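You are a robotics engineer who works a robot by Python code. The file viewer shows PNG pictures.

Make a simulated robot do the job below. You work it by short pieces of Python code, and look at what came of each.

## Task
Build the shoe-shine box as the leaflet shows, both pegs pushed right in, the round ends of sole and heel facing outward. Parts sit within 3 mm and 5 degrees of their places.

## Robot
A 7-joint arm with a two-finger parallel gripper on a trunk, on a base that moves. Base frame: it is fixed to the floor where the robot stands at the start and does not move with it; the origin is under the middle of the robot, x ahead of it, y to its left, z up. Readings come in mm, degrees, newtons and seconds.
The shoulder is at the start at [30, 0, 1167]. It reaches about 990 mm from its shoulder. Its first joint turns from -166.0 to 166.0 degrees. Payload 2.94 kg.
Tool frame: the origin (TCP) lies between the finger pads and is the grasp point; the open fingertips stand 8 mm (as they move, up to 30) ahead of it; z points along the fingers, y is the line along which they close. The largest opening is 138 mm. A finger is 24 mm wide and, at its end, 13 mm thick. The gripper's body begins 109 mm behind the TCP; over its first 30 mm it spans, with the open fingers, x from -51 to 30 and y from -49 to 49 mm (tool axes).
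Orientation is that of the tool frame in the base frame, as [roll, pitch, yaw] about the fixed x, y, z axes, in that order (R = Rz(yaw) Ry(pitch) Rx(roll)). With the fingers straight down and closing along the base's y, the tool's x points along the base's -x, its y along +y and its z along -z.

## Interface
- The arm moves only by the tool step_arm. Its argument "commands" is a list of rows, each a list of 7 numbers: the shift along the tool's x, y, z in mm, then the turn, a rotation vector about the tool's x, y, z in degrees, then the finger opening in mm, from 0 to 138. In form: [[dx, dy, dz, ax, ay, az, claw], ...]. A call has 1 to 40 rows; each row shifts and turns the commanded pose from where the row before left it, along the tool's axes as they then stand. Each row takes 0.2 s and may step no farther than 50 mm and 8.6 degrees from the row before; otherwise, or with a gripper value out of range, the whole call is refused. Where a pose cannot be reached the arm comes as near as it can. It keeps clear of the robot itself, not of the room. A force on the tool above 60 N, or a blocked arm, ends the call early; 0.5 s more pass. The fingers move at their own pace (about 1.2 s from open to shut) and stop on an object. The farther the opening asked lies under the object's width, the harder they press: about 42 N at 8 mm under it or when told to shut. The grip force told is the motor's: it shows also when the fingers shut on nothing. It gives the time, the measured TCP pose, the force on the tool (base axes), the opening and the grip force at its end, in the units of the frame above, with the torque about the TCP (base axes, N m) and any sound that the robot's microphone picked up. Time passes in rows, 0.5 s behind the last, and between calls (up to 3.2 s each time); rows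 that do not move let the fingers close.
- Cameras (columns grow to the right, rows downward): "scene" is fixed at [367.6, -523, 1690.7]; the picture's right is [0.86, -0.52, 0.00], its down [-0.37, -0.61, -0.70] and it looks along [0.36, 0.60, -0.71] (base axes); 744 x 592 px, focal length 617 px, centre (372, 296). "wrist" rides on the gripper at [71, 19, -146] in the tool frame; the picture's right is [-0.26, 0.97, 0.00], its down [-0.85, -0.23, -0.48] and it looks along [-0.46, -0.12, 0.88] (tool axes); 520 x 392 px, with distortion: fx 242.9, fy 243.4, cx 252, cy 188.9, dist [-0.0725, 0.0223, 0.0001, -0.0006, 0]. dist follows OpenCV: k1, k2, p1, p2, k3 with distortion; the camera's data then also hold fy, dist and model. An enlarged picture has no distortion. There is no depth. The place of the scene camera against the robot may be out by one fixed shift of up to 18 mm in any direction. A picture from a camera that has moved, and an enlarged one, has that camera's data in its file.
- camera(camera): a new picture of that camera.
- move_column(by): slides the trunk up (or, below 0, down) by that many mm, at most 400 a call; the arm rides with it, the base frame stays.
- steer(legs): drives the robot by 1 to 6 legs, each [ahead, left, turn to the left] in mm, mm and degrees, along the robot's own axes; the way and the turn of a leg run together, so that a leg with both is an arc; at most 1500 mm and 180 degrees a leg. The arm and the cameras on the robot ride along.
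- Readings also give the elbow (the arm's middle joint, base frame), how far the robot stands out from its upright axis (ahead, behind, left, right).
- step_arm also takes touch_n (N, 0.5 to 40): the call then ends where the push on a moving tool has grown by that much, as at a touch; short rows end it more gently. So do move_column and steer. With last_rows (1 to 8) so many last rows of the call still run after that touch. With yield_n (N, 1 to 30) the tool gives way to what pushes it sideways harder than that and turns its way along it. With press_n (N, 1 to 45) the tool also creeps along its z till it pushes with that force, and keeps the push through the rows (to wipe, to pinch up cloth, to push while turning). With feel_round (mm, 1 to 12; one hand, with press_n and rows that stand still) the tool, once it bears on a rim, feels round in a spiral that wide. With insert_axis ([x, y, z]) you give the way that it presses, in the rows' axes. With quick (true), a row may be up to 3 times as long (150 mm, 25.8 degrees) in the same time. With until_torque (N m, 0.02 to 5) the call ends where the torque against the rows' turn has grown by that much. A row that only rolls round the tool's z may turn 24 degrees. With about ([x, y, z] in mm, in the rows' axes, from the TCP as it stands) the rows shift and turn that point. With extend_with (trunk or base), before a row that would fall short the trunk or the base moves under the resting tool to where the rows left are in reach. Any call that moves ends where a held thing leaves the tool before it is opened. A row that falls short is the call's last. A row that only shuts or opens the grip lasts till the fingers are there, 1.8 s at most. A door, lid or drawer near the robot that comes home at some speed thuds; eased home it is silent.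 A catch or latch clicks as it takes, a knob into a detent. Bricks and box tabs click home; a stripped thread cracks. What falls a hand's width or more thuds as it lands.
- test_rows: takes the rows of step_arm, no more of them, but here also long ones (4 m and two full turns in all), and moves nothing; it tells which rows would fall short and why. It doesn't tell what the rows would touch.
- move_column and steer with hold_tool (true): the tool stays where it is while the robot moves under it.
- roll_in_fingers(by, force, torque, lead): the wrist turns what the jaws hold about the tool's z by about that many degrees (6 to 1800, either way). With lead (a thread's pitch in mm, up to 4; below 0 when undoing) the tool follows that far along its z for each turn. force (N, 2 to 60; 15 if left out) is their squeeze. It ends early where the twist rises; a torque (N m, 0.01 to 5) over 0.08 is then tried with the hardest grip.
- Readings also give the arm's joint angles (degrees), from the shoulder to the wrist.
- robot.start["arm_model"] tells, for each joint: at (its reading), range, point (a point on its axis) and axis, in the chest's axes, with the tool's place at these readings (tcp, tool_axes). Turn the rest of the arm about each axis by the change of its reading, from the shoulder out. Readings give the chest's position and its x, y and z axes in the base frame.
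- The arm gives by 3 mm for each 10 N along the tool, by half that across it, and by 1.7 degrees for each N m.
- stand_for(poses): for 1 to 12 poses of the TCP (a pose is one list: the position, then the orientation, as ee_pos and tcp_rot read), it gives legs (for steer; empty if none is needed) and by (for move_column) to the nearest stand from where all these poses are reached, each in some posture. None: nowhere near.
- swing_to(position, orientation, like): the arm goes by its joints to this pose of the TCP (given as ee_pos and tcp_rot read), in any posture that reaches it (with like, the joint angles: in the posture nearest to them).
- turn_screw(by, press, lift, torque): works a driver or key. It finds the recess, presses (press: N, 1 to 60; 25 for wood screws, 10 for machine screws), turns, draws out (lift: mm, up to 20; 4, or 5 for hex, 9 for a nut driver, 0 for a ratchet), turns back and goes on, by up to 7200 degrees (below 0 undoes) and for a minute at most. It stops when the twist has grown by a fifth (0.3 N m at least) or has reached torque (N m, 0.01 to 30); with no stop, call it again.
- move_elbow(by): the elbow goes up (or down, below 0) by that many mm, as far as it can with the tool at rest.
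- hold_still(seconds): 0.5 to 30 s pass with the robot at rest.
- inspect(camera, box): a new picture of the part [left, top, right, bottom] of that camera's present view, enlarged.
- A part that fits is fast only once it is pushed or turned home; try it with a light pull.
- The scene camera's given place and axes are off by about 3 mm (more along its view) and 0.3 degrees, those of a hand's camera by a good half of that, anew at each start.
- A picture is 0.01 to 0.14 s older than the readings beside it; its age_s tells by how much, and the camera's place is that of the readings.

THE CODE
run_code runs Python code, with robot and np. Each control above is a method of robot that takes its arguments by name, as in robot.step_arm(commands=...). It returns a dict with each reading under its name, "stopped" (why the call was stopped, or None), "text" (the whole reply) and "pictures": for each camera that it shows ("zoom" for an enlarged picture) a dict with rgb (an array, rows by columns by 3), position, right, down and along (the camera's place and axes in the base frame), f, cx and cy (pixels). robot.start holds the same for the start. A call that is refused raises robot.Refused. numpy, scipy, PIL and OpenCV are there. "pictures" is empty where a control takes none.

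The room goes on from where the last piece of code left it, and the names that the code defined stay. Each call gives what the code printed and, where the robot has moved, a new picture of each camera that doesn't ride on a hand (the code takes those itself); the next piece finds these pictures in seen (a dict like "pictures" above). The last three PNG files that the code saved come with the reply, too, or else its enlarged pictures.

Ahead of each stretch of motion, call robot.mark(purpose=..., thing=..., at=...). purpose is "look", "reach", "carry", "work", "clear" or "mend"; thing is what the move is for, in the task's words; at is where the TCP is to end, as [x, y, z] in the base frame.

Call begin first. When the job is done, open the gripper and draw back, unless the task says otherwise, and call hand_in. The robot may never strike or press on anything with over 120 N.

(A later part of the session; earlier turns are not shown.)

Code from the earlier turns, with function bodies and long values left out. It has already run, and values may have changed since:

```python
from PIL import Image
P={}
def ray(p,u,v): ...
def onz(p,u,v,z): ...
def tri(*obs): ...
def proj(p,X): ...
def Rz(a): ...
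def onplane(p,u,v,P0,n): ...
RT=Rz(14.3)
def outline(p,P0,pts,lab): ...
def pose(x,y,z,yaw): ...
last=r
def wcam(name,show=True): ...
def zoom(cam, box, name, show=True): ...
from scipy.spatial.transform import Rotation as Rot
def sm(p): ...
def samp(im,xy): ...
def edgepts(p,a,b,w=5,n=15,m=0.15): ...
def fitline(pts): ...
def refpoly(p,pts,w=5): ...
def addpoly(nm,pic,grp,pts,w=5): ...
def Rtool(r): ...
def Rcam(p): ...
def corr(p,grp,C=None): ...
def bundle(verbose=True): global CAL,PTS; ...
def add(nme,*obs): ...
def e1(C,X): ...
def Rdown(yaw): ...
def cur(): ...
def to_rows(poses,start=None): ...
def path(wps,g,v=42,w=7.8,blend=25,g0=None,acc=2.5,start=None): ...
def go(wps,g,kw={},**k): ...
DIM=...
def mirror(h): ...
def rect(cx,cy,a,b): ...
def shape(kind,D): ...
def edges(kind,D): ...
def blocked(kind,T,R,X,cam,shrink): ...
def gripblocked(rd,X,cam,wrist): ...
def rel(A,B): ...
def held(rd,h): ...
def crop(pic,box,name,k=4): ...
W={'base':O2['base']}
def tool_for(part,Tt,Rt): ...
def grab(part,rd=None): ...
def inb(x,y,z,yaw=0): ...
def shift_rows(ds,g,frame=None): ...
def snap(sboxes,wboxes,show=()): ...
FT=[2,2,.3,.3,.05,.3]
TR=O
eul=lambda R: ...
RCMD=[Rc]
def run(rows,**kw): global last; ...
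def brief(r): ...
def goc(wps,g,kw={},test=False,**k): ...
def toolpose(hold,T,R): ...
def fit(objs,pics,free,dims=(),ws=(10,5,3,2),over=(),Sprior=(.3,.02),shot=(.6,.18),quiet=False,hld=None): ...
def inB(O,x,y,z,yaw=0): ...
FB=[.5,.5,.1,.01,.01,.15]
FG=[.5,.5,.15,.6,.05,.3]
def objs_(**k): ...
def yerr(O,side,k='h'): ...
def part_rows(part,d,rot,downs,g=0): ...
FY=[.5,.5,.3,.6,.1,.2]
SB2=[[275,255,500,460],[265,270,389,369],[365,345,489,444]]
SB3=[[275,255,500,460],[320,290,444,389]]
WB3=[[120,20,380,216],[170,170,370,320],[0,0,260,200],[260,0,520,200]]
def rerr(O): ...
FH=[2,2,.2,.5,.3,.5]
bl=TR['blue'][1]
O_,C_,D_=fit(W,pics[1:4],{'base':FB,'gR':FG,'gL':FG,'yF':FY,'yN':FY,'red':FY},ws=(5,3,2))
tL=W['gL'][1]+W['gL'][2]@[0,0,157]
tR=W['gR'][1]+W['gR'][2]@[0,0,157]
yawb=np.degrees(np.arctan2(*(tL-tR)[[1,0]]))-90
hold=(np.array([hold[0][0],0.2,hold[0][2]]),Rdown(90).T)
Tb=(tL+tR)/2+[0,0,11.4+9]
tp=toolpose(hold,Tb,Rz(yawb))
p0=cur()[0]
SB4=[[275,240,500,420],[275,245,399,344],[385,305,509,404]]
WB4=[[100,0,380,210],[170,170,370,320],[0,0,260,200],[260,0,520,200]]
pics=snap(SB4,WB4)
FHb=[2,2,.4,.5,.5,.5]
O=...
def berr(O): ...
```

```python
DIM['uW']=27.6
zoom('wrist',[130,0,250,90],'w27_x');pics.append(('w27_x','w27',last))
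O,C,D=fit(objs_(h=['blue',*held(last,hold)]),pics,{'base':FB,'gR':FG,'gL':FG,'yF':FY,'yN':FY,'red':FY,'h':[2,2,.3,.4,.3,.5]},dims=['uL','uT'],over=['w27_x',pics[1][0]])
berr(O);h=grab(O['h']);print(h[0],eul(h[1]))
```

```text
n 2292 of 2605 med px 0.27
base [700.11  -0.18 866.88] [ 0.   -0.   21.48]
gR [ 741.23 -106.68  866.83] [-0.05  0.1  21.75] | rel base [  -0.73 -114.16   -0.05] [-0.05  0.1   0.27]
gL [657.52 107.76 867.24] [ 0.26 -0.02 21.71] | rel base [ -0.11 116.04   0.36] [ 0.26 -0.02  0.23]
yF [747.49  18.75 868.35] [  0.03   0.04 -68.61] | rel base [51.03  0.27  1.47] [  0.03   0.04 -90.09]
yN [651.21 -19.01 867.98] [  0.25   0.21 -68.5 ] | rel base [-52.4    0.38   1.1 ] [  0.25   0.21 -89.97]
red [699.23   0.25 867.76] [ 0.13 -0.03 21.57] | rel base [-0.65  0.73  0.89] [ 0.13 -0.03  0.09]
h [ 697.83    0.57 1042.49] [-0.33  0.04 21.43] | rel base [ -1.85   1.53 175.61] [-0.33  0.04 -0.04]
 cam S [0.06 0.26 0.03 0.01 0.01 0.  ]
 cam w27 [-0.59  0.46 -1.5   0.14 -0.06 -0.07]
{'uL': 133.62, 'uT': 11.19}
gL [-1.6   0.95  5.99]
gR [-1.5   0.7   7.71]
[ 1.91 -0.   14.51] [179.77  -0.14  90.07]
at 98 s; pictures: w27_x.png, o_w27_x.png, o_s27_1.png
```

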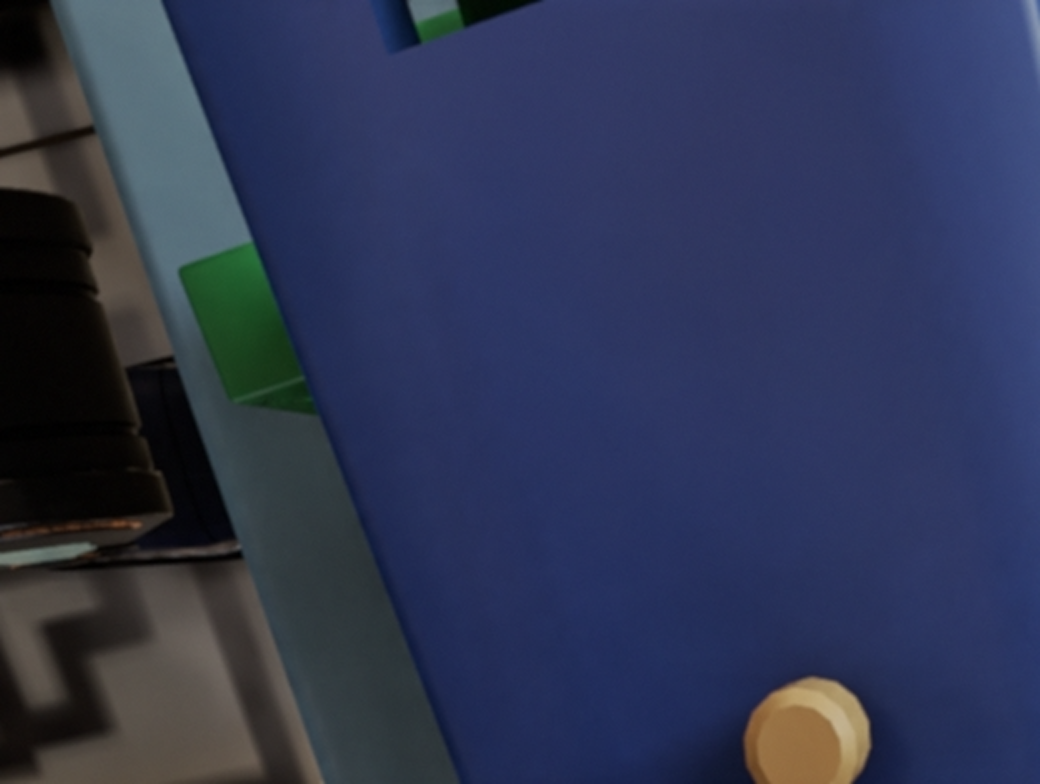

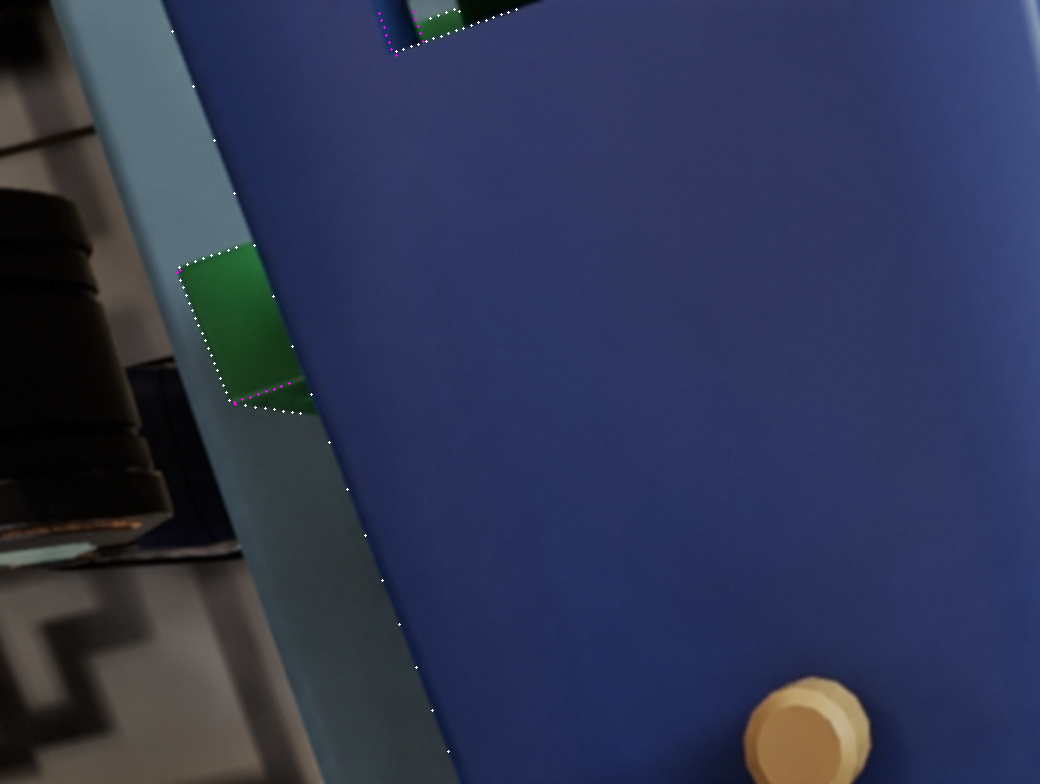

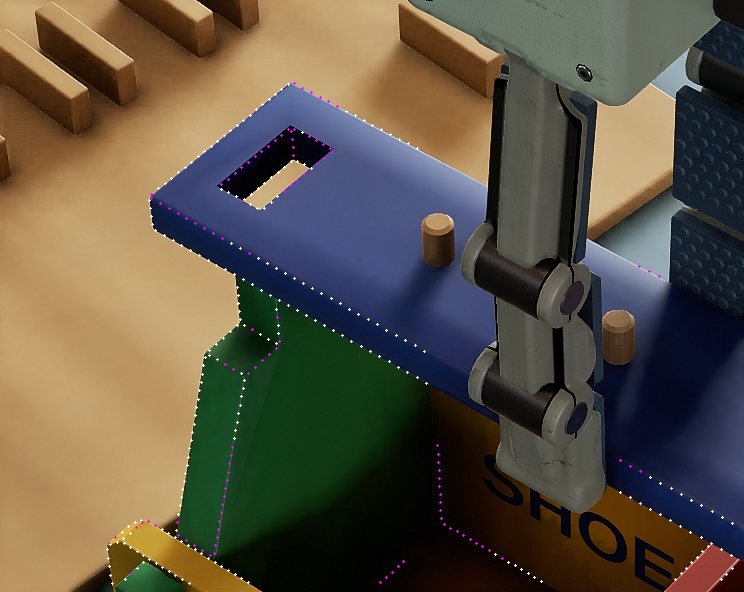

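```python
DIM['uL']=133.7;DIM['uT']=11.3;DIM['uW']=27.5
hold=h
r=run(part_rows(O['h'],(1.2,-.5,-2),(.15,0,0),[1,1]),touch_n=3)
WB4=[[100,0,380,210],[130,0,250,90],[170,170,370,320],[260,0,520,200]]
pics=snap(SB4,WB4)
FA={'base':FB,'gR':FG,'gL':FG,'yF':FY,'yN':FY,'red':FY}
O,C,D=fit(objs_(h=['blue',*held(last,hold)]),pics,{**FA,'h':[2,2,.3,.4,.3,.5]},over=[pics[2][0],pics[3][0]])
berr(O);h=grab(O['h']);print(h[0],eul(h[1]))
```

```text
{'stopped': None, 'ee_pos': [698.8, 0.0, 1054.4], 'tcp_rot': [179.9, 0.1, 111.5], 'contact_force': [0.2, 0.4, -0.4], 'torque': [0.03, 0.07, 0.02], 'finger_gap': 55.2, 'joint angles': [31.0, 27.6, -8.9, 92.4, 4.7, 60.2, 45.3]} {}
snap 28
n 2267 of 2573 med px 0.3
base [700.22  -0.01 866.88] [ 0.   -0.   21.46]
gR [ 741.19 -106.58  866.9 ] [ 0.    0.12 21.73] | rel base [  -0.84 -114.17    0.02] [0.   0.12 0.27]
gL [657.54 107.76 867.29] [ 0.28 -0.03 21.7 ] | rel base [ -0.29 115.91   0.41] [ 0.28 -0.03  0.25]
yF [747.59  18.85 868.46] [  0.17   0.01 -68.59] | rel base [50.99  0.23  1.58] [  0.17   0.01 -90.05]
yN [651.28 -18.87 868.03] [  0.24   0.21 -68.5 ] | rel base [-52.44   0.35   1.15] [  0.24   0.21 -89.95]
red [699.16   0.19 868.07] [ 0.13 -0.03 21.6 ] | rel base [-0.91  0.57  1.19] [ 0.13 -0.03  0.14]
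h [ 699.42    0.41 1039.33] [-0.38 -0.1  21.38] | rel base [ -0.59   0.68 172.46] [-0.38 -0.1  -0.08]
 cam S [0.08 0.26 0.2  0.02 0.01 0.  ]
 cam w28 [-1.15  0.07 -1.27  0.08 -0.13 -0.05]
gL [-0.03  0.25  2.7 ]
gR [-0.21 -0.01  4.59]
[ 0.18  0.7  15.07] [179.72  -0.    90.12]
at 99 s; pictures: scene, o_s28_2.png, o_w28_0.png
```

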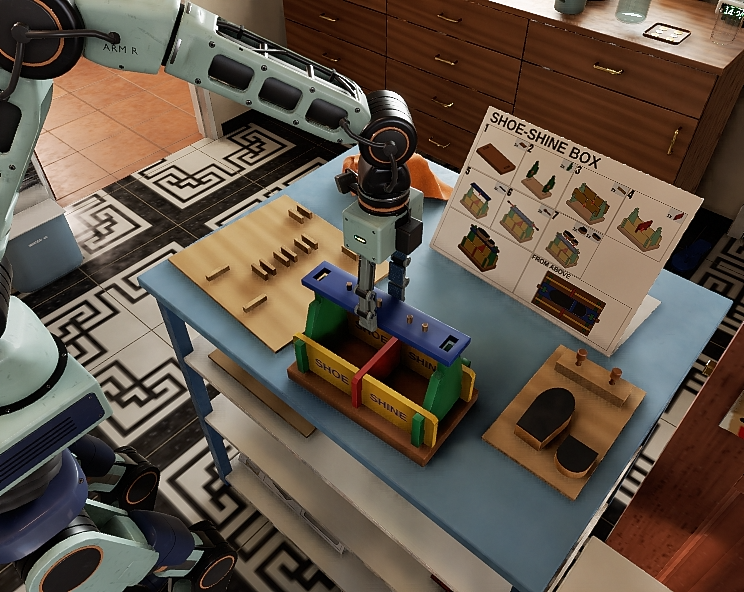

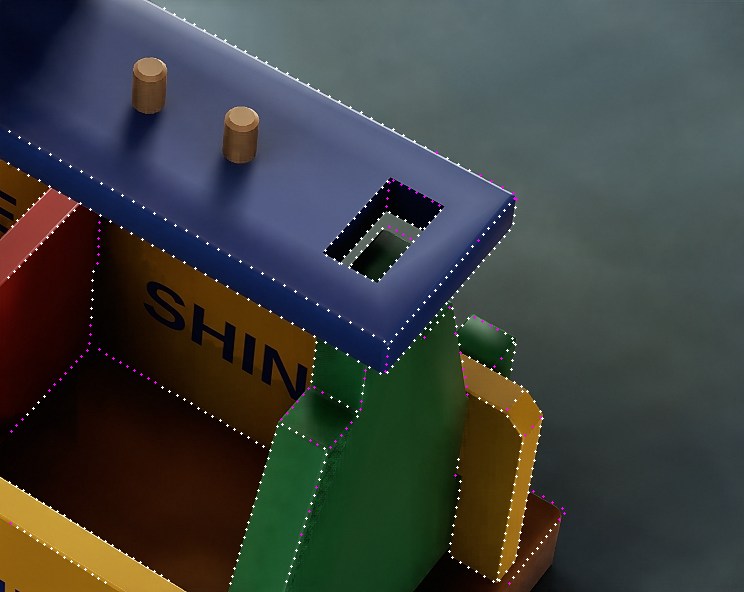

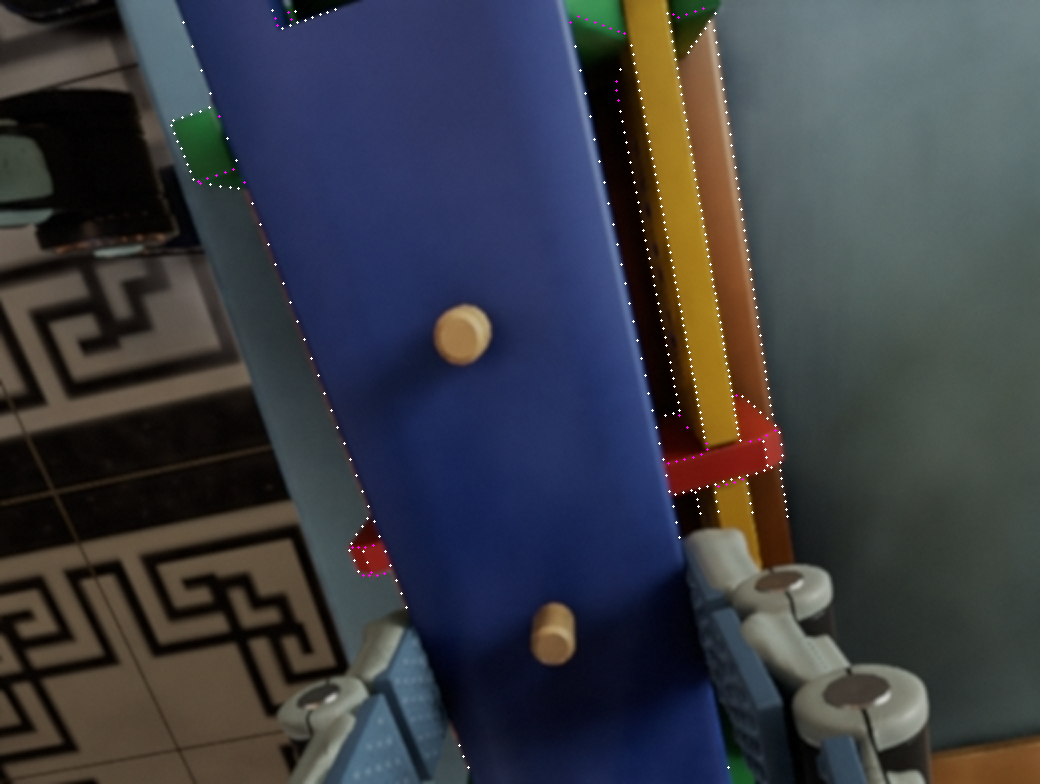

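```python
hold=h
r=run(shift_rows([(0,0,-z) for z in [1.5,1.5,1.5,1.5,2,3,4,5,5,4,3,2,2,2,2]],40),touch_n=6)
pics=snap(SB4,WB4)
O,C,D=fit(objs_(h=['blue',*held(last,hold)]),pics,{**FA,'h':[2,2,.5,1,.3,.5]},over=[pics[0][0]])
berr(O);h=grab(O['h']);print(h[0],eul(h[1]))
```

```text
{'stopped': "stopped in row 15: the force on the tool changed by as much as was asked; the commanded pose now lies on the row's line, as far along as the tool got", 'ee_pos': [700.8, -1.3, 1019.7], 'tcp_rot': [179.9, -0.2, 111.6], 'contact_force': [-0.4, -0.2, 1.1], 'torque': [-0.01, 0.07, 0.03], 'finger_gap': 55.2, 'joint angles': [31.3, 30.4, -8.7, 94.2, 5.5, 55.9, 44.6]} {}
snap 29
n 2224 of 2475 med px 0.28
base [699.97   0.01 866.87] [ 0.   -0.   21.52]
gR [ 741.31 -106.69  866.65] [-0.04  0.09 21.71] | rel base [  -0.66 -114.42   -0.22] [-0.04  0.09  0.19]
gL [657.63 107.4  867.4 ] [ 0.13 -0.05 21.73] | rel base [ -0.   115.44   0.53] [ 0.13 -0.05  0.22]
yF [747.43  18.95 868.59] [  0.    -0.02 -68.5 ] | rel base [51.1   0.21  1.71] [  0.    -0.02 -90.01]
yN [651.47 -18.9  868.12] [  0.18   0.04 -68.58] | rel base [-52.06   0.2    1.25] [  0.18   0.04 -90.1 ]
red [699.1    0.08 868.06] [-0.11  0.   21.64] | rel base [-0.78  0.39  1.18] [-0.11  0.    0.12]
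h [ 699.62    0.48 1004.18] [ 0.18  0.09 21.63] | rel base [ -0.15   0.57 137.3 ] [0.18 0.09 0.11]
 cam S [0.05 0.31 0.3  0.03 0.   0.  ]
 cam w29 [-0.62  0.33 -1.78 -0.09  0.06  0.03]
gL [ -0.26   0.32 -31.46]
gR [  0.47   0.12 -31.44]
[ 2.04 -0.47 15.53] [179.98  -0.19  89.97]
at 103 s; pictures: scene, o_s29_0.png
```

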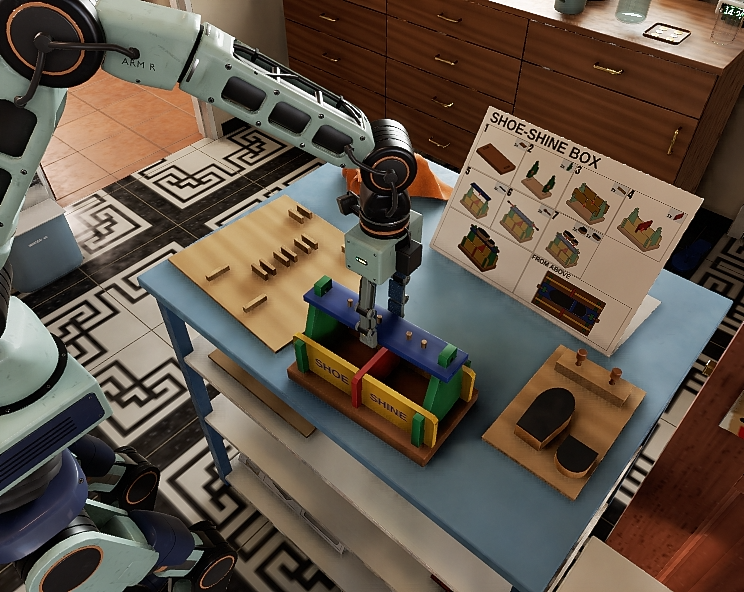

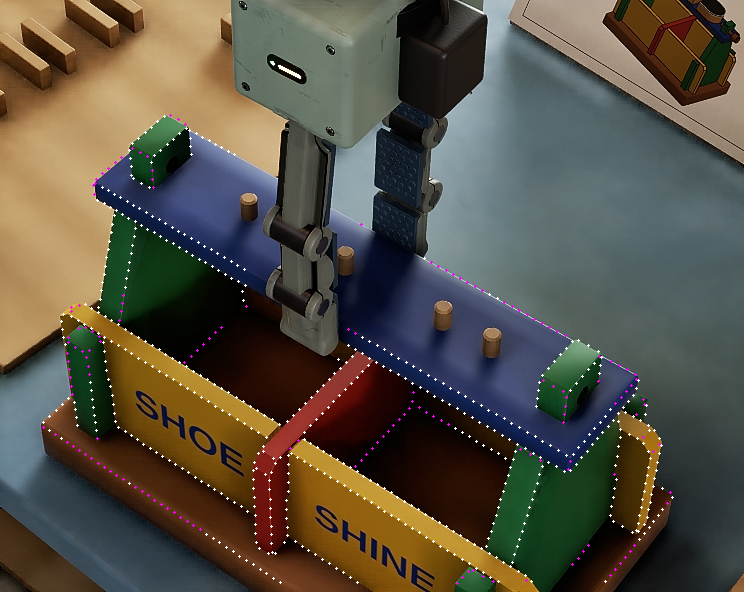

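```python
robot.mark(purpose='work',thing='blue top bar',at=[700.8,-1.3,1019])
r=run(shift_rows([(0,0,-2)]*4,40),touch_n=12)
zoom('scene',[300,265,362,314],'hL');zoom('scene',[418,335,480,384],'hR')
```

```text
{'stopped': "stopped in row 4: the force on the tool changed by as much as was asked; the commanded pose now lies on the row's line, as far along as the tool got", 'ee_pos': [700.7, -0.6, 1020.4], 'tcp_rot': [179.9, -0.1, 111.5], 'contact_force': [0.0, 0.3, 0.2], 'torque': [0.04, 0.03, -0.02], 'finger_gap': 55.2, 'joint angles': [31.2, 30.3, -8.8, 94.4, 5.5, 55.8, 44.7]} {}
at 104 s; pictures: scene, hL.png, hR.png
```

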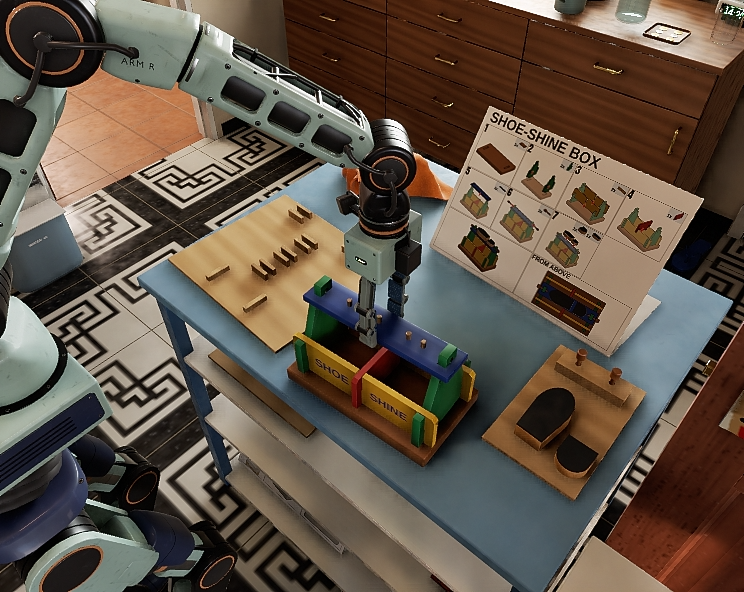

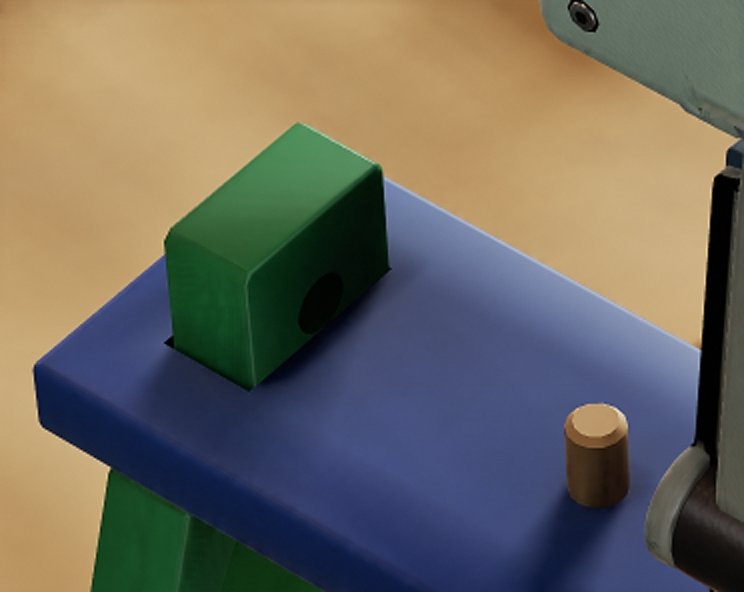

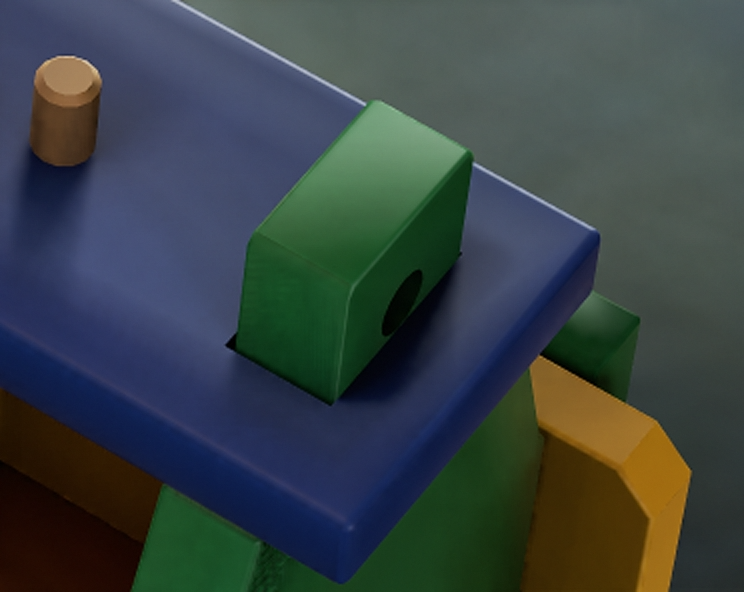

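```python
for k in('gR','gL','yN','red'): W[k]=O[k]
W['blue']=O['h']
R18=Rz(18)
X,e=tri((P['w1'],110/2,648/2),(P['w4'],103/2,648/2));print('plate',X,R18.T@X,e)
Sp=corr(P['s_peg'],'S')
print(PTS['pegA'],PTS['pegB'])
for k,(top,l,r_,bot,sl,sr) in {'pegA':((280,125),(232,160),(308,170),(262,192),(238,195),(273,203)),'pegB':((535,265),(482,298),(561,310),(513,333),(487,335),(523,344))}.items():
    X=PTS[k];dist=(X-Sp['position'])@Sp['along']+10
    v=Sp['position']-X;v[2]=0;v/=np.linalg.norm(v)
    print(k,'head d',np.linalg.norm(np.subtract(l,r_))*dist/Sp['f'],'shaft d',np.linalg.norm(np.subtract(sl,sr))*dist/Sp['f'],'head bottom',onplane(Sp,*bot,X+v*8.5,v))
for k,pic,uv in(('gL','hL',(321,302)),('gR','hR',(402,302))):
    g=W[k];X=onplane(corr(P[pic],'S',C),*uv,g[1]-g[2][:,1]*6.85,g[2][:,1]);print(k,g[2].T@(X-g[1]),X)
g=TR['g0'];print(g[2].T@(onplane(corr(P['s_g2'],'S'),329.5,109,g[1]-g[2][:,1]*6.85,g[2][:,1])-g[1]))
zoom('scene',[500,330,744,592],'s_right')
a=np.hstack([P['w1']['rgb'][:,:260],P['w4']['rgb'][:,:260]]);Image.fromarray((255*(a/255)**.6).astype(np.uint8)).resize((1040,784)).save('cab.png')
```

```text
plate [1038.1  -371.81  973.04] [ 872.4  -674.4   973.04] [0.08, 0.08]
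[ 996.54 -146.06  903.2 ] [1015.32 -202.99  903.21]
pegA head d 17.12900891442671 shaft d 8.022649161847498 head bottom [ 989.99 -151.67  889.9 ]
pegB head d 17.370650922740992 shaft d 8.066824566359974 head bottom [1008.44 -208.23  889.92]
gL [ -0.02  -6.85 142.43] [ 660.16  100.69 1009.82]
gR [  0.26  -6.85 142.71] [ 744.27 -112.78 1009.36]
[ -0.12  -6.85 141.58]
at 104 s; pictures: s_right.png, cab.png
```

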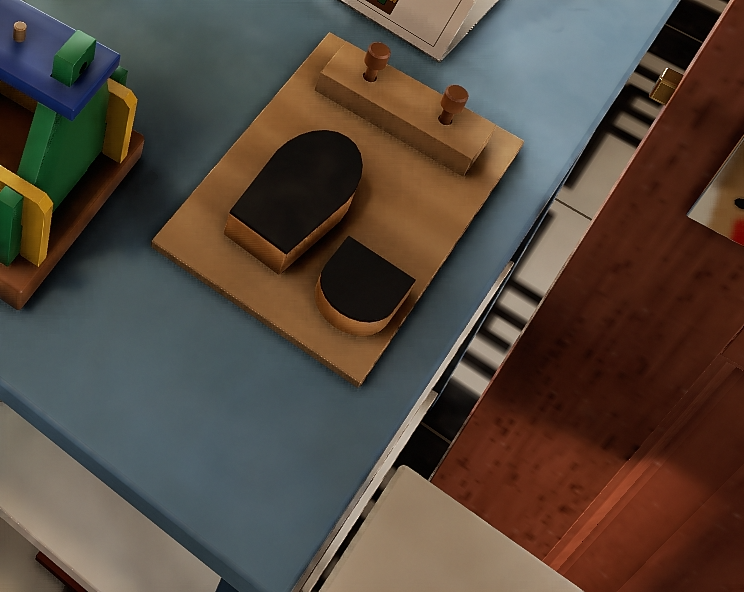

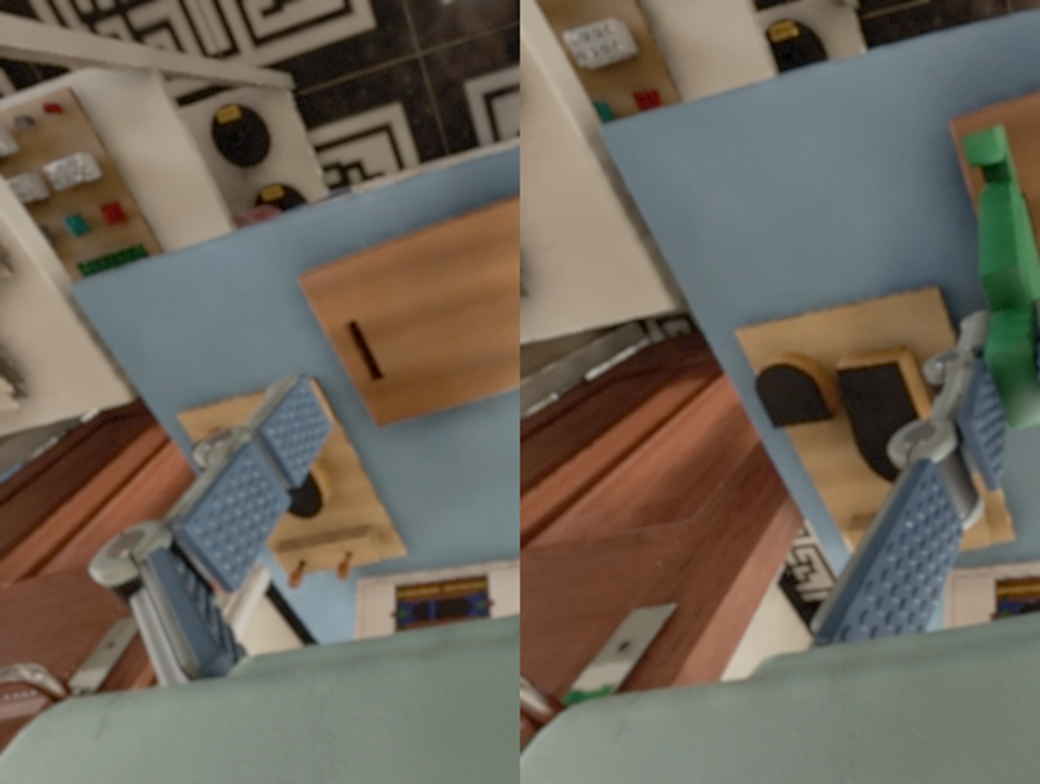

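```python
Ryt=lambda a: Rot.from_euler('y',a,degrees=True).as_matrix()
W['base']=['base',np.array([699.5,0.45,866.9]),Rz(21.45)]
Rpick=Rdown(201.45)@Ryt(-45);RplR=Rdown(111.45)@Ryt(45);RplL=Rdown(291.45)@Ryt(45)
pd=np.array([1,0,1])/2**.5
print(Rpick@pd,Rpick[:,2],RplR@pd,RplL@pd)
HZ=np.array([0,0,23.5])
hA=np.array([996.5,-146.1,896.3]);hB=np.array([1015.3,-203.0,896.3])
def p6(p,R): return [*map(float,p),*map(float,eul(R))]
ps=[p6(hA-Rpick@HZ,Rpick),p6(hB-Rpick@HZ,Rpick),p6(inb(0,-190,142.5)[0]-RplR@HZ,RplR),p6(inb(0,190,142.5)[0]-RplL@HZ,RplL),p6([870,-270,890],Rdown(196)),p6([870,-270,1000],Rdown(196)),p6([885,-195,890],Rdown(195)),p6([690,30,1070],Rdown(291))]
print(robot.stand_for(poses=ps)['text'])
sh=R18@[0,215,0]
print(robot.stand_for(poses=[p6(np.array(p[:3])+sh,Rot.from_euler('xyz',p[3:],degrees=True).as_matrix()) for p in ps])['text'])
robot.mark(purpose='clear',thing='blue top bar',at=[700.7,-0.6,1095])
r=run([[0,0,0,0,0,0,72]])
p0=cur()[0]
goc([(np.r_[p0[:2],1095],None)],72)
pics=snap(SB4+[[275,255,500,460]],[[100,0,380,210],[130,130,380,320]],['w0','w1']);picsTop=pics
```

```text
[ 0.  0. -1.] [ 0.66  0.26 -0.71] [-0.37  0.93  0.  ] [ 0.37 -0.93  0.  ]
legs: [[0.0, -375.0, 0.0]]
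by: 0.0
legs: [[0.0, -150.0, 0.0]]
by: 0.0
{'stopped': None, 'ee_pos': [700.7, -0.7, 1020.4], 'tcp_rot': [179.9, -0.2, 111.5], 'contact_force': [0.5, -0.5, 0.1], 'torque': [-0.02, -0.02, 0.02], 'finger_gap': 71.8, 'joint angles': [31.2, 30.4, -8.8, 94.4, 5.5, 55.8, 44.7]} {'mean force': [0.0, 0.06, 0.22]}
{'stopped': None, 'ee_pos': [700.5, -0.1, 1093.4], 'tcp_rot': [179.9, -0.1, 111.5], 'contact_force': [-0.8, -0.3, 0.1], 'torque': [0.01, -0.01, 0.01], 'finger_gap': 71.8, 'joint angles': [30.5, 25.6, -9.7, 88.9, 4.7, 65.9, 45.4]} {}
snap 30
at 106 s; pictures: scene, w30_0.png, w30_1.png
```

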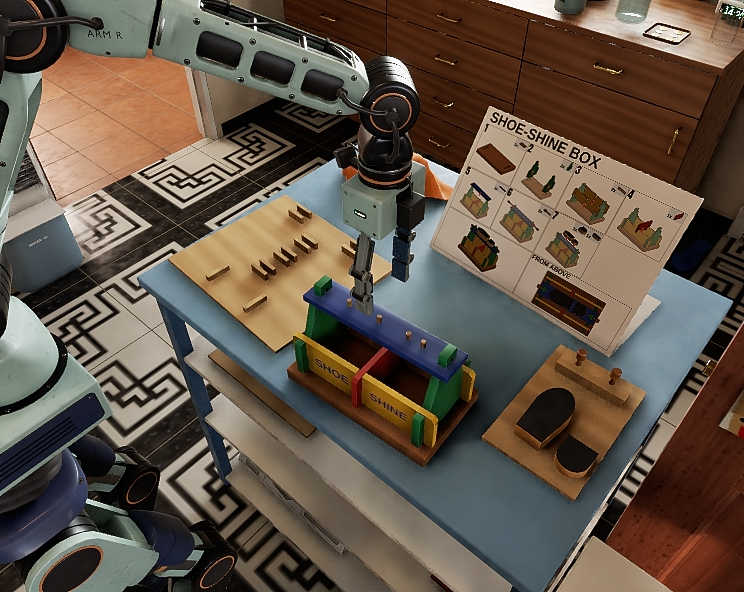

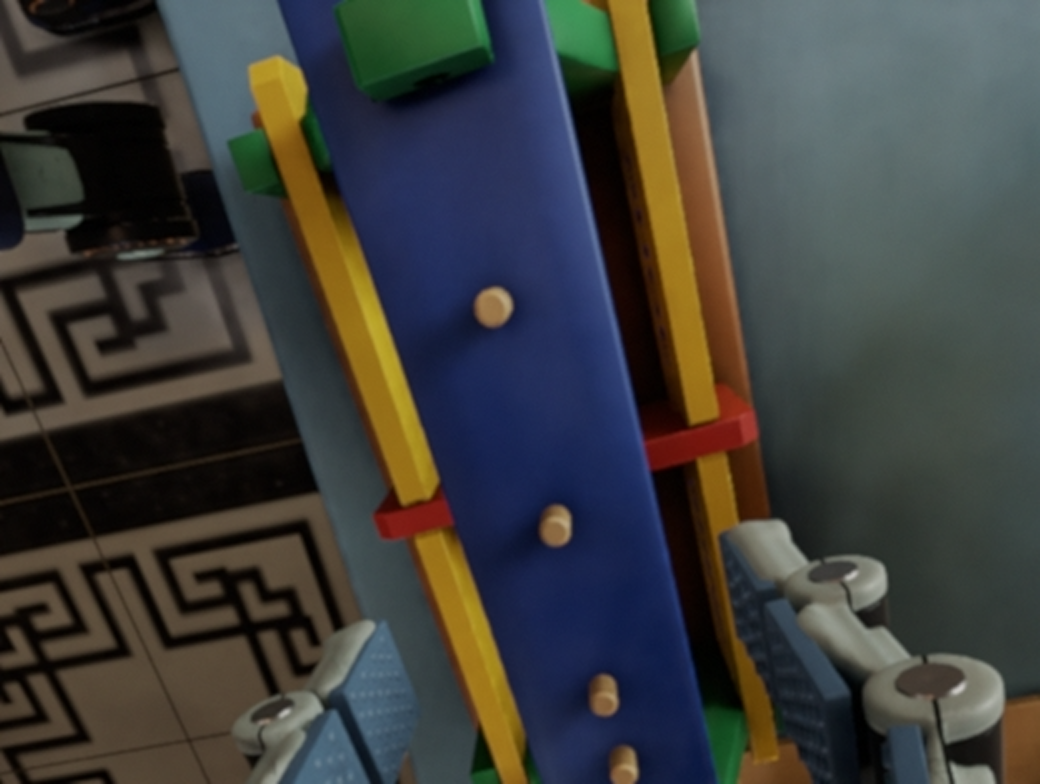

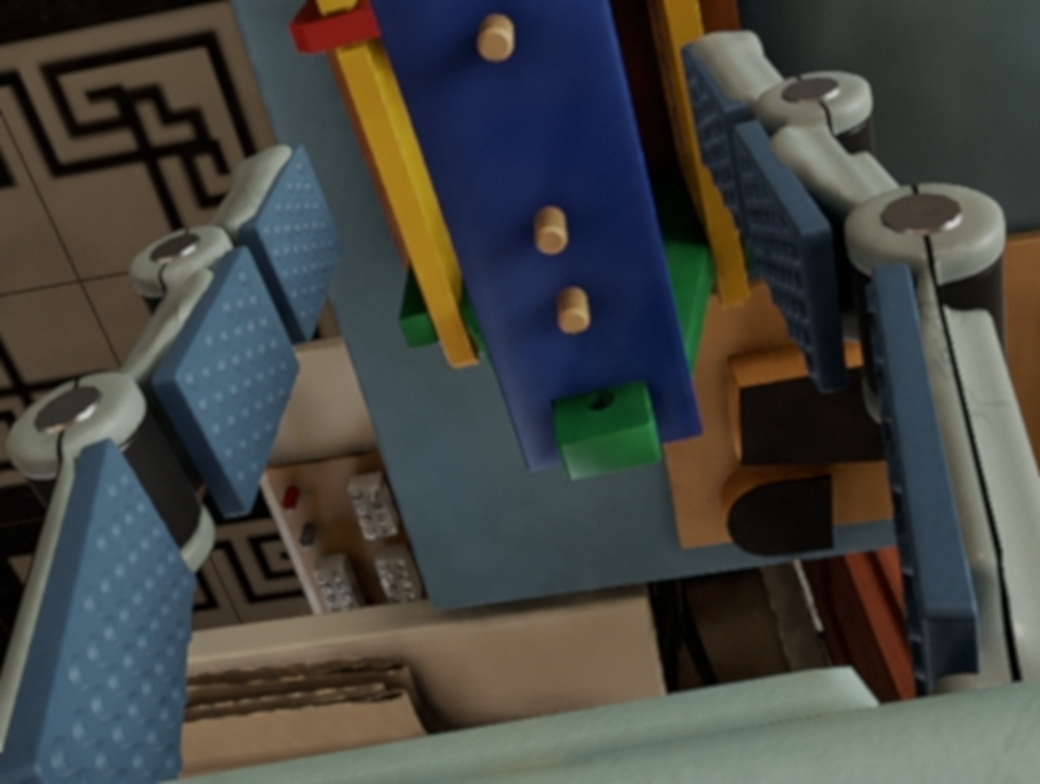

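```python
FA={'base':[.3,.3,.1,.01,.01,.1],'gR':FG,'gL':FG,'yF':FY,'yN':FY,'red':FY,'blue':[.5,.5,.3,.1,.2,.2]}
O,C,D=fit(W,picsTop,FA)
for k in FA:
    if k!='base': W[k]=O[k]
b=W['blue']
for pic,uv in [('w30_0',(492,309)),('w30_0',(554,532)),('w30_0',(603,703)),('w30_0',(623,773)),('w30_1',(494,46)),('w30_1',(550,240)),('w30_1',(574,320))]:
    print(b[2].T@(onz(corr(P[pic],'w30',C),*uv,b[1][2]+11.3)-b[1]))
for k in range(4): print(TR['blue'][2].T@(PTS['pin%d'%k]-TR['blue'][1]))
sh0=np.array([183.9,163,1167])+R18@[30,0,0]
for s in (215,260,300,340,375):
    sh=sh0-R18@[0,s,0]
    print(s,[int(np.linalg.norm(np.array(p[:3])-272*Rot.from_euler('xyz',p[3:],degrees=True).as_matrix()[:,2]-sh)) for p in ps])
X,e=tri((P['s_right'],404,465),(P['w30_1'],645,588));print('shelf corner',R18.T@X,e)
X,e=tri((robot.start['pictures'].get('wrist',P['w1']),146,140),(P['w1'],146,140)) if False else (onz(P['w1'],146,138,0),0);print('shelf foot',R18.T@X)
```

```text
n 3127 of 3580 med px 0.26
base [699.59   0.94 866.88] [-0.   -0.   21.43]
gR [ 741.66 -106.86  866.38] [-0.03  0.08 21.83] | rel base [  -0.24 -115.72   -0.5 ] [-0.03  0.08  0.4 ]
gL [657.67 106.95 867.45] [ 0.21 -0.07 21.89] | rel base [ -0.29 113.99   0.57] [ 0.21 -0.07  0.46]
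yF [747.59  18.61 868.63] [  0.04   0.03 -68.55] | rel base [51.13 -1.09  1.75] [  0.03   0.03 -89.98]
yN [651.41 -19.2  868.25] [  0.25   0.04 -68.53] | rel base [-52.22  -1.15   1.37] [  0.25   0.04 -89.97]
red [699.2   -0.32 868.07] [ 0.05 -0.04 21.58] | rel base [-0.83 -1.04  1.19] [ 0.05 -0.04  0.14]
blue [ 699.21    0.43 1004.28] [ 0.16  0.09 21.57] | rel base [ -0.54  -0.34 137.4 ] [0.16 0.09 0.14]
 cam S [ 0.08  0.15  0.22  0.01  0.   -0.  ]
 cam w30 [-0.19  0.03 -0.69 -0.09 -0.15  0.04]
[-0.38 60.64 11.14]
[-0.69  5.05 11.29]
[ -0.56 -48.28  11.43]
[ -0.52 -73.57  11.5 ]
[-0.81  4.95 11.29]
[ -0.6  -48.42  11.43]
[ -0.26 -74.    11.5 ]
[ -0.09 -74.67  11.63]
[ -0.07 -48.83  11.57]
[-0.06  5.18 11.48]
[ 0.05 61.12 11.37]
215 [560, 598, 662, 491, 637, 645, 627, 451]
260 [533, 569, 628, 519, 609, 618, 604, 446]
300 [512, 545, 600, 547, 586, 595, 585, 446]
340 [493, 523, 574, 575, 565, 574, 569, 449]
375 [479, 505, 552, 602, 548, 558, 556, 455]
shelf corner [ 670.96 -601.01  834.87] [3.39, 3.39]
shelf foot [ 734.19 -808.17    0.  ]
at 106 s; pictures: none, as the robot has not moved
```

```python
gA=hA-Rpick@HZ
robot.mark(purpose='reach',thing='first peg',at=[float(v) for v in gA])
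h_before=np.degrees(np.arctan2(last['chest axes'][0][1],last['chest axes'][0][0]))
r=robot.steer(legs=[[0,-280,0]]);last=r;print(r['text'])
h_after=np.degrees(np.arctan2(last['chest axes'][0][1],last['chest axes'][0][0]));print(h_before,h_after)
RCMD[0]=Rz(h_after-h_before)@RCMD[0]
wcam('w31');R31=last
pics31=snap([[495,330,660,500]],[[330,60,520,230],[200,80,400,230]],['w0','w1'])
st=(cur()[0],RCMD[0]);pre=gA-Rpick[:,2]*28+[0,0,6]
ps=path([(gA-Rpick[:,2]*40+[0,0,50],Rpick),(pre,Rpick)],36,start=st)
rows=to_rows(ps,st);print(len(rows),robot.test_rows(commands=rows)['text'])
def showpath(ps):
    Bq=W['base']
    for p,R,g in ps: print(*[np.round(Bq[2].T@(p+R@v-Bq[1])) for v in ([0,0,30],[85,19,-146],[0,0,-272])])
showpath(ps)
```

```text
time_s: 108.9
ee_pos: [786.7, -263.8, 1092.7]
tcp_rot: [179.9, -0.2, 111.5]
contact_force: [-0.2, 0.3, -0.4]
torque: [-0.03, 0.0, -0.04]
finger_gap: 71.8
grip_force: 0.1
joint angles: [30.5, 25.6, -9.6, 88.9, 4.7, 66.0, 45.4]
elbow: [477.8, -136.1, 1477.1]
trunk travel left (down, up): [-387.0, 67.0]
robot x, y, heading: [269.9, -99.8, 17.9]
stands out: [499.0, 283.0, 283.0, 368.0]
chest position: [269.1, -100.0, 1166.1]
chest axes: [[0.9509, 0.3096, 0.0], [-0.3096, 0.9509, -0.0002], [-0.0001, 0.0002, 1.0]]
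18.029090877514918 18.03453895877931
snap 31
17 every row is in reach
[ -13. -278.  194.] [   3. -191.  370.] [ -15. -276.  496.]
[  -5. -277.  191.] [   2. -186.  364.] [ -14. -269.  492.]
[   9. -276.  184.] [   0. -178.  354.] [ -14. -257.  485.]
[  26. -274.  176.] [  -3. -171.  341.] [ -14. -245.  474.]
[  43. -273.  169.] [  -6. -166.  326.] [ -16. -234.  463.]
[  61. -271.  161.] [  -9. -163.  310.] [ -17. -226.  450.]
[  78. -268.  154.] [ -11. -163.  294.] [ -20. -220.  436.]
[  95. -266.  147.] [ -13. -166.  277.] [ -22. -217.  421.]
[ 112. -263.  139.] [ -13. -170.  259.] [ -23. -216.  405.]
[ 129. -260.  132.] [ -12. -177.  241.] [ -24. -217.  389.]
[ 146. -257.  125.] [  -9. -186.  223.] [ -24. -220.  372.]
[ 163. -253.  118.] [  -4. -197.  205.] [ -23. -226.  355.]
[ 180. -250.  111.] [   3. -210.  188.] [ -20. -234.  337.]
[ 196. -246.  102.] [  12. -222.  169.] [ -15. -242.  318.]
[ 203. -245.   77.] [  19. -226.  142.] [ -10. -245.  291.]
[ 207. -245.   57.] [  22. -226.  122.] [  -7. -245.  271.]
[ 208. -245.   51.] [  23. -226.  115.] [  -6. -245.  264.]
at 109 s; pictures: scene, w31.png, w31_0.png, w31_1.png
```

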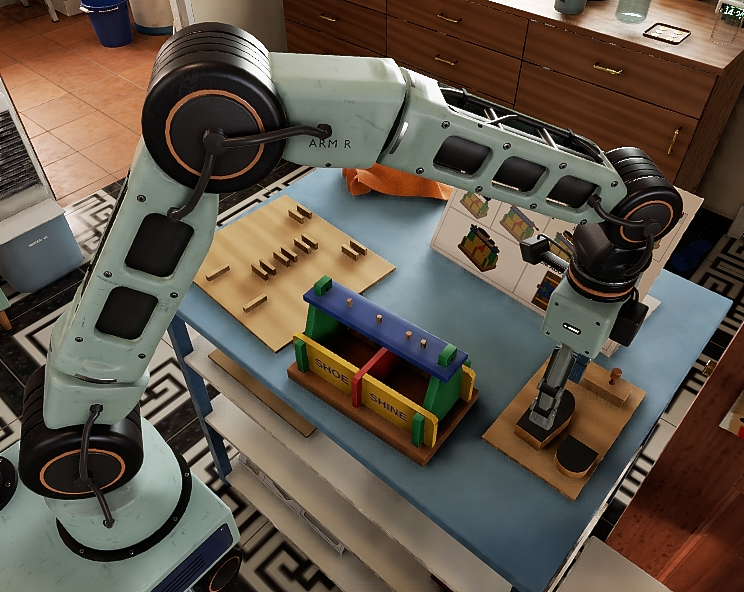

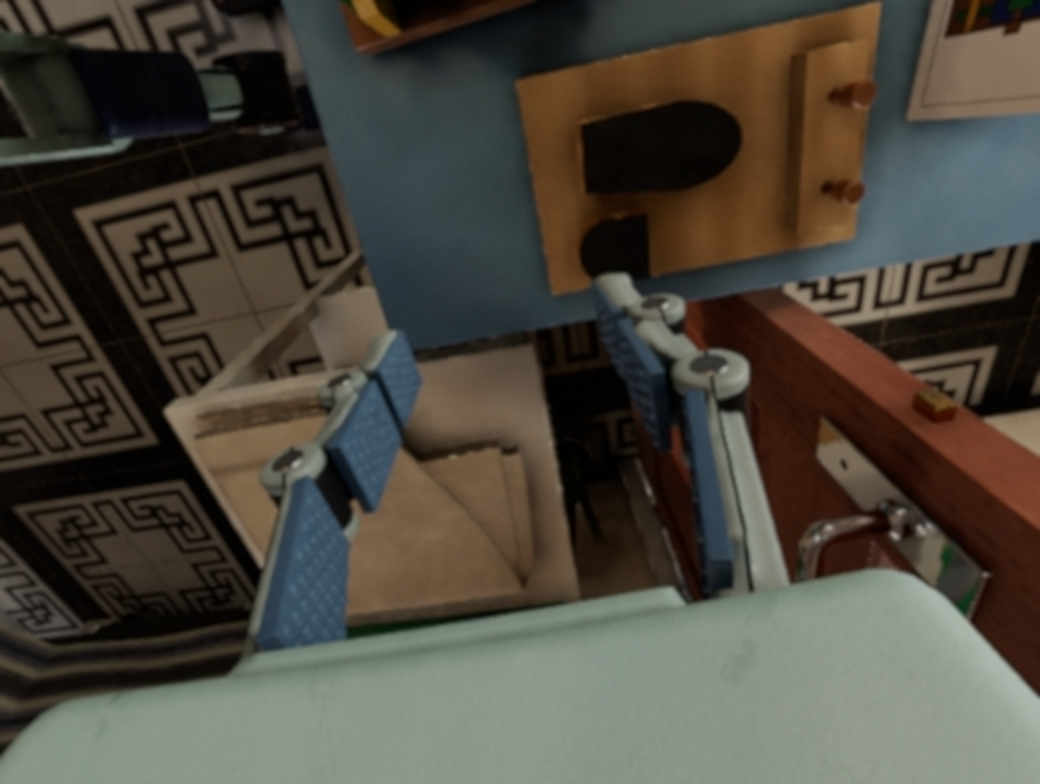

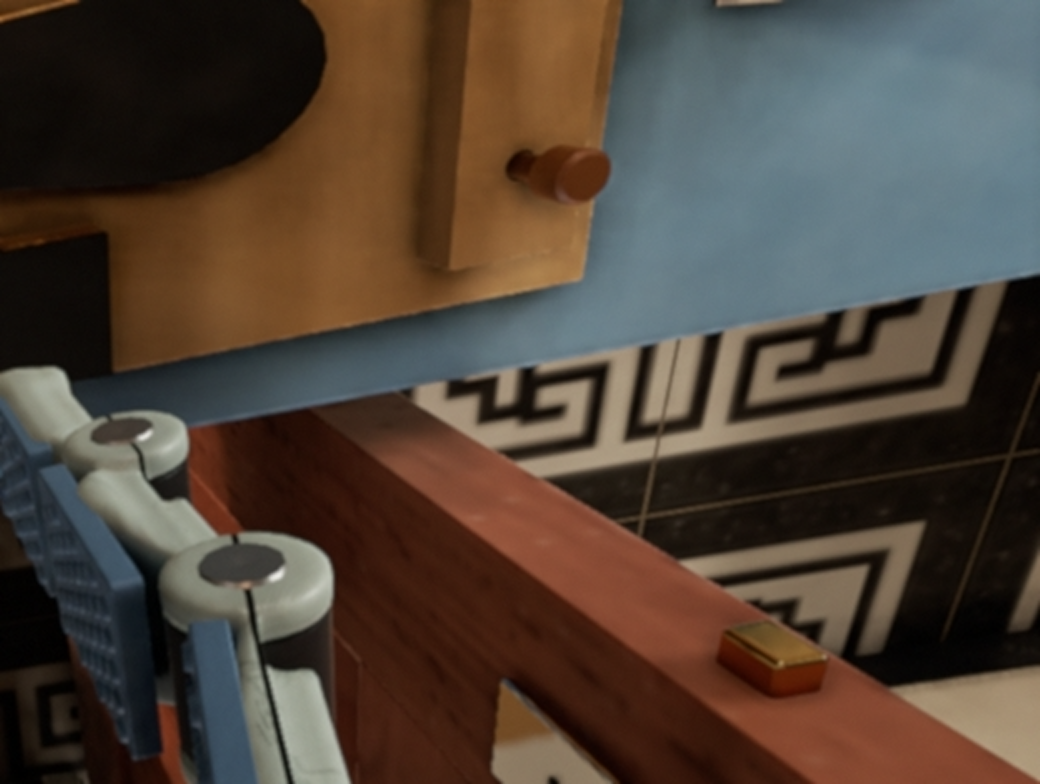

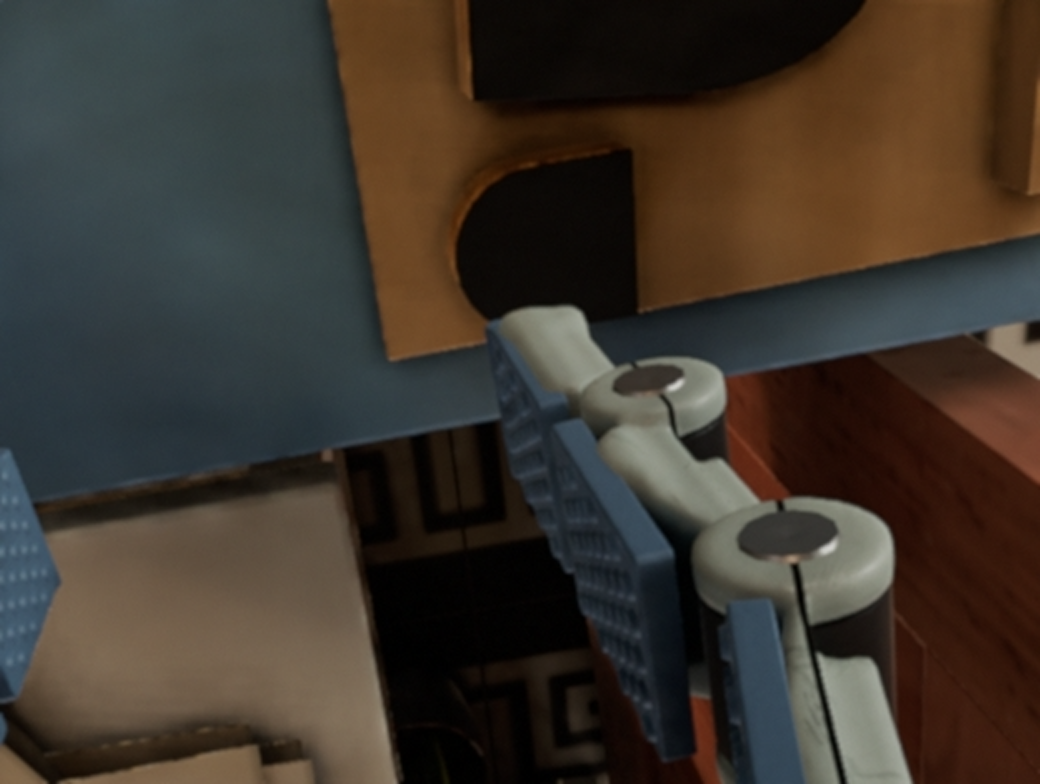

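```python
zoom('wrist',[275,25,445,153],'w31t')
for uv in [(402,280),(445,258)]: print('handle',R18.T@onz(P['w31'],*uv,1050))
print(proj(corr(P['w31t'],'w31'),np.array([PTS[k] for k in('pegA','pegB','sole0','sole1','heel0','heel1')])))
r=run(rows)
pics=snap([[545,320,645,400]],[[170,80,330,200]],['w0','s0']);R32=last
print(proj(corr(P[pics[1][0]],'w32'),PTS['pegA']))
```

```text
handle [ 805.43 -670.84 1050.  ]
handle [ 850.02 -646.14 1050.  ]
[[945.66 140.33]
 [905.18 443.12]
 [105.8  459.2 ]
 [ 92.91 251.59]
 [290.59 699.38]
 [284.78 513.58]]
{'stopped': None, 'ee_pos': [963.2, -158.8, 940.1], 'tcp_rot': [-180.0, 45.0, -158.6], 'contact_force': [0.6, -0.4, 0.2], 'torque': [0.0, 0.01, 0.03], 'finger_gap': 36.0, 'joint angles': [64.9, 54.0, 42.3, 100.4, -2.6, 1.4, -47.6]} {}
snap 32
[[529.91 506.33]]
at 113 s; pictures: scene, w31t.png, s32_0.png, w32_0.png
```

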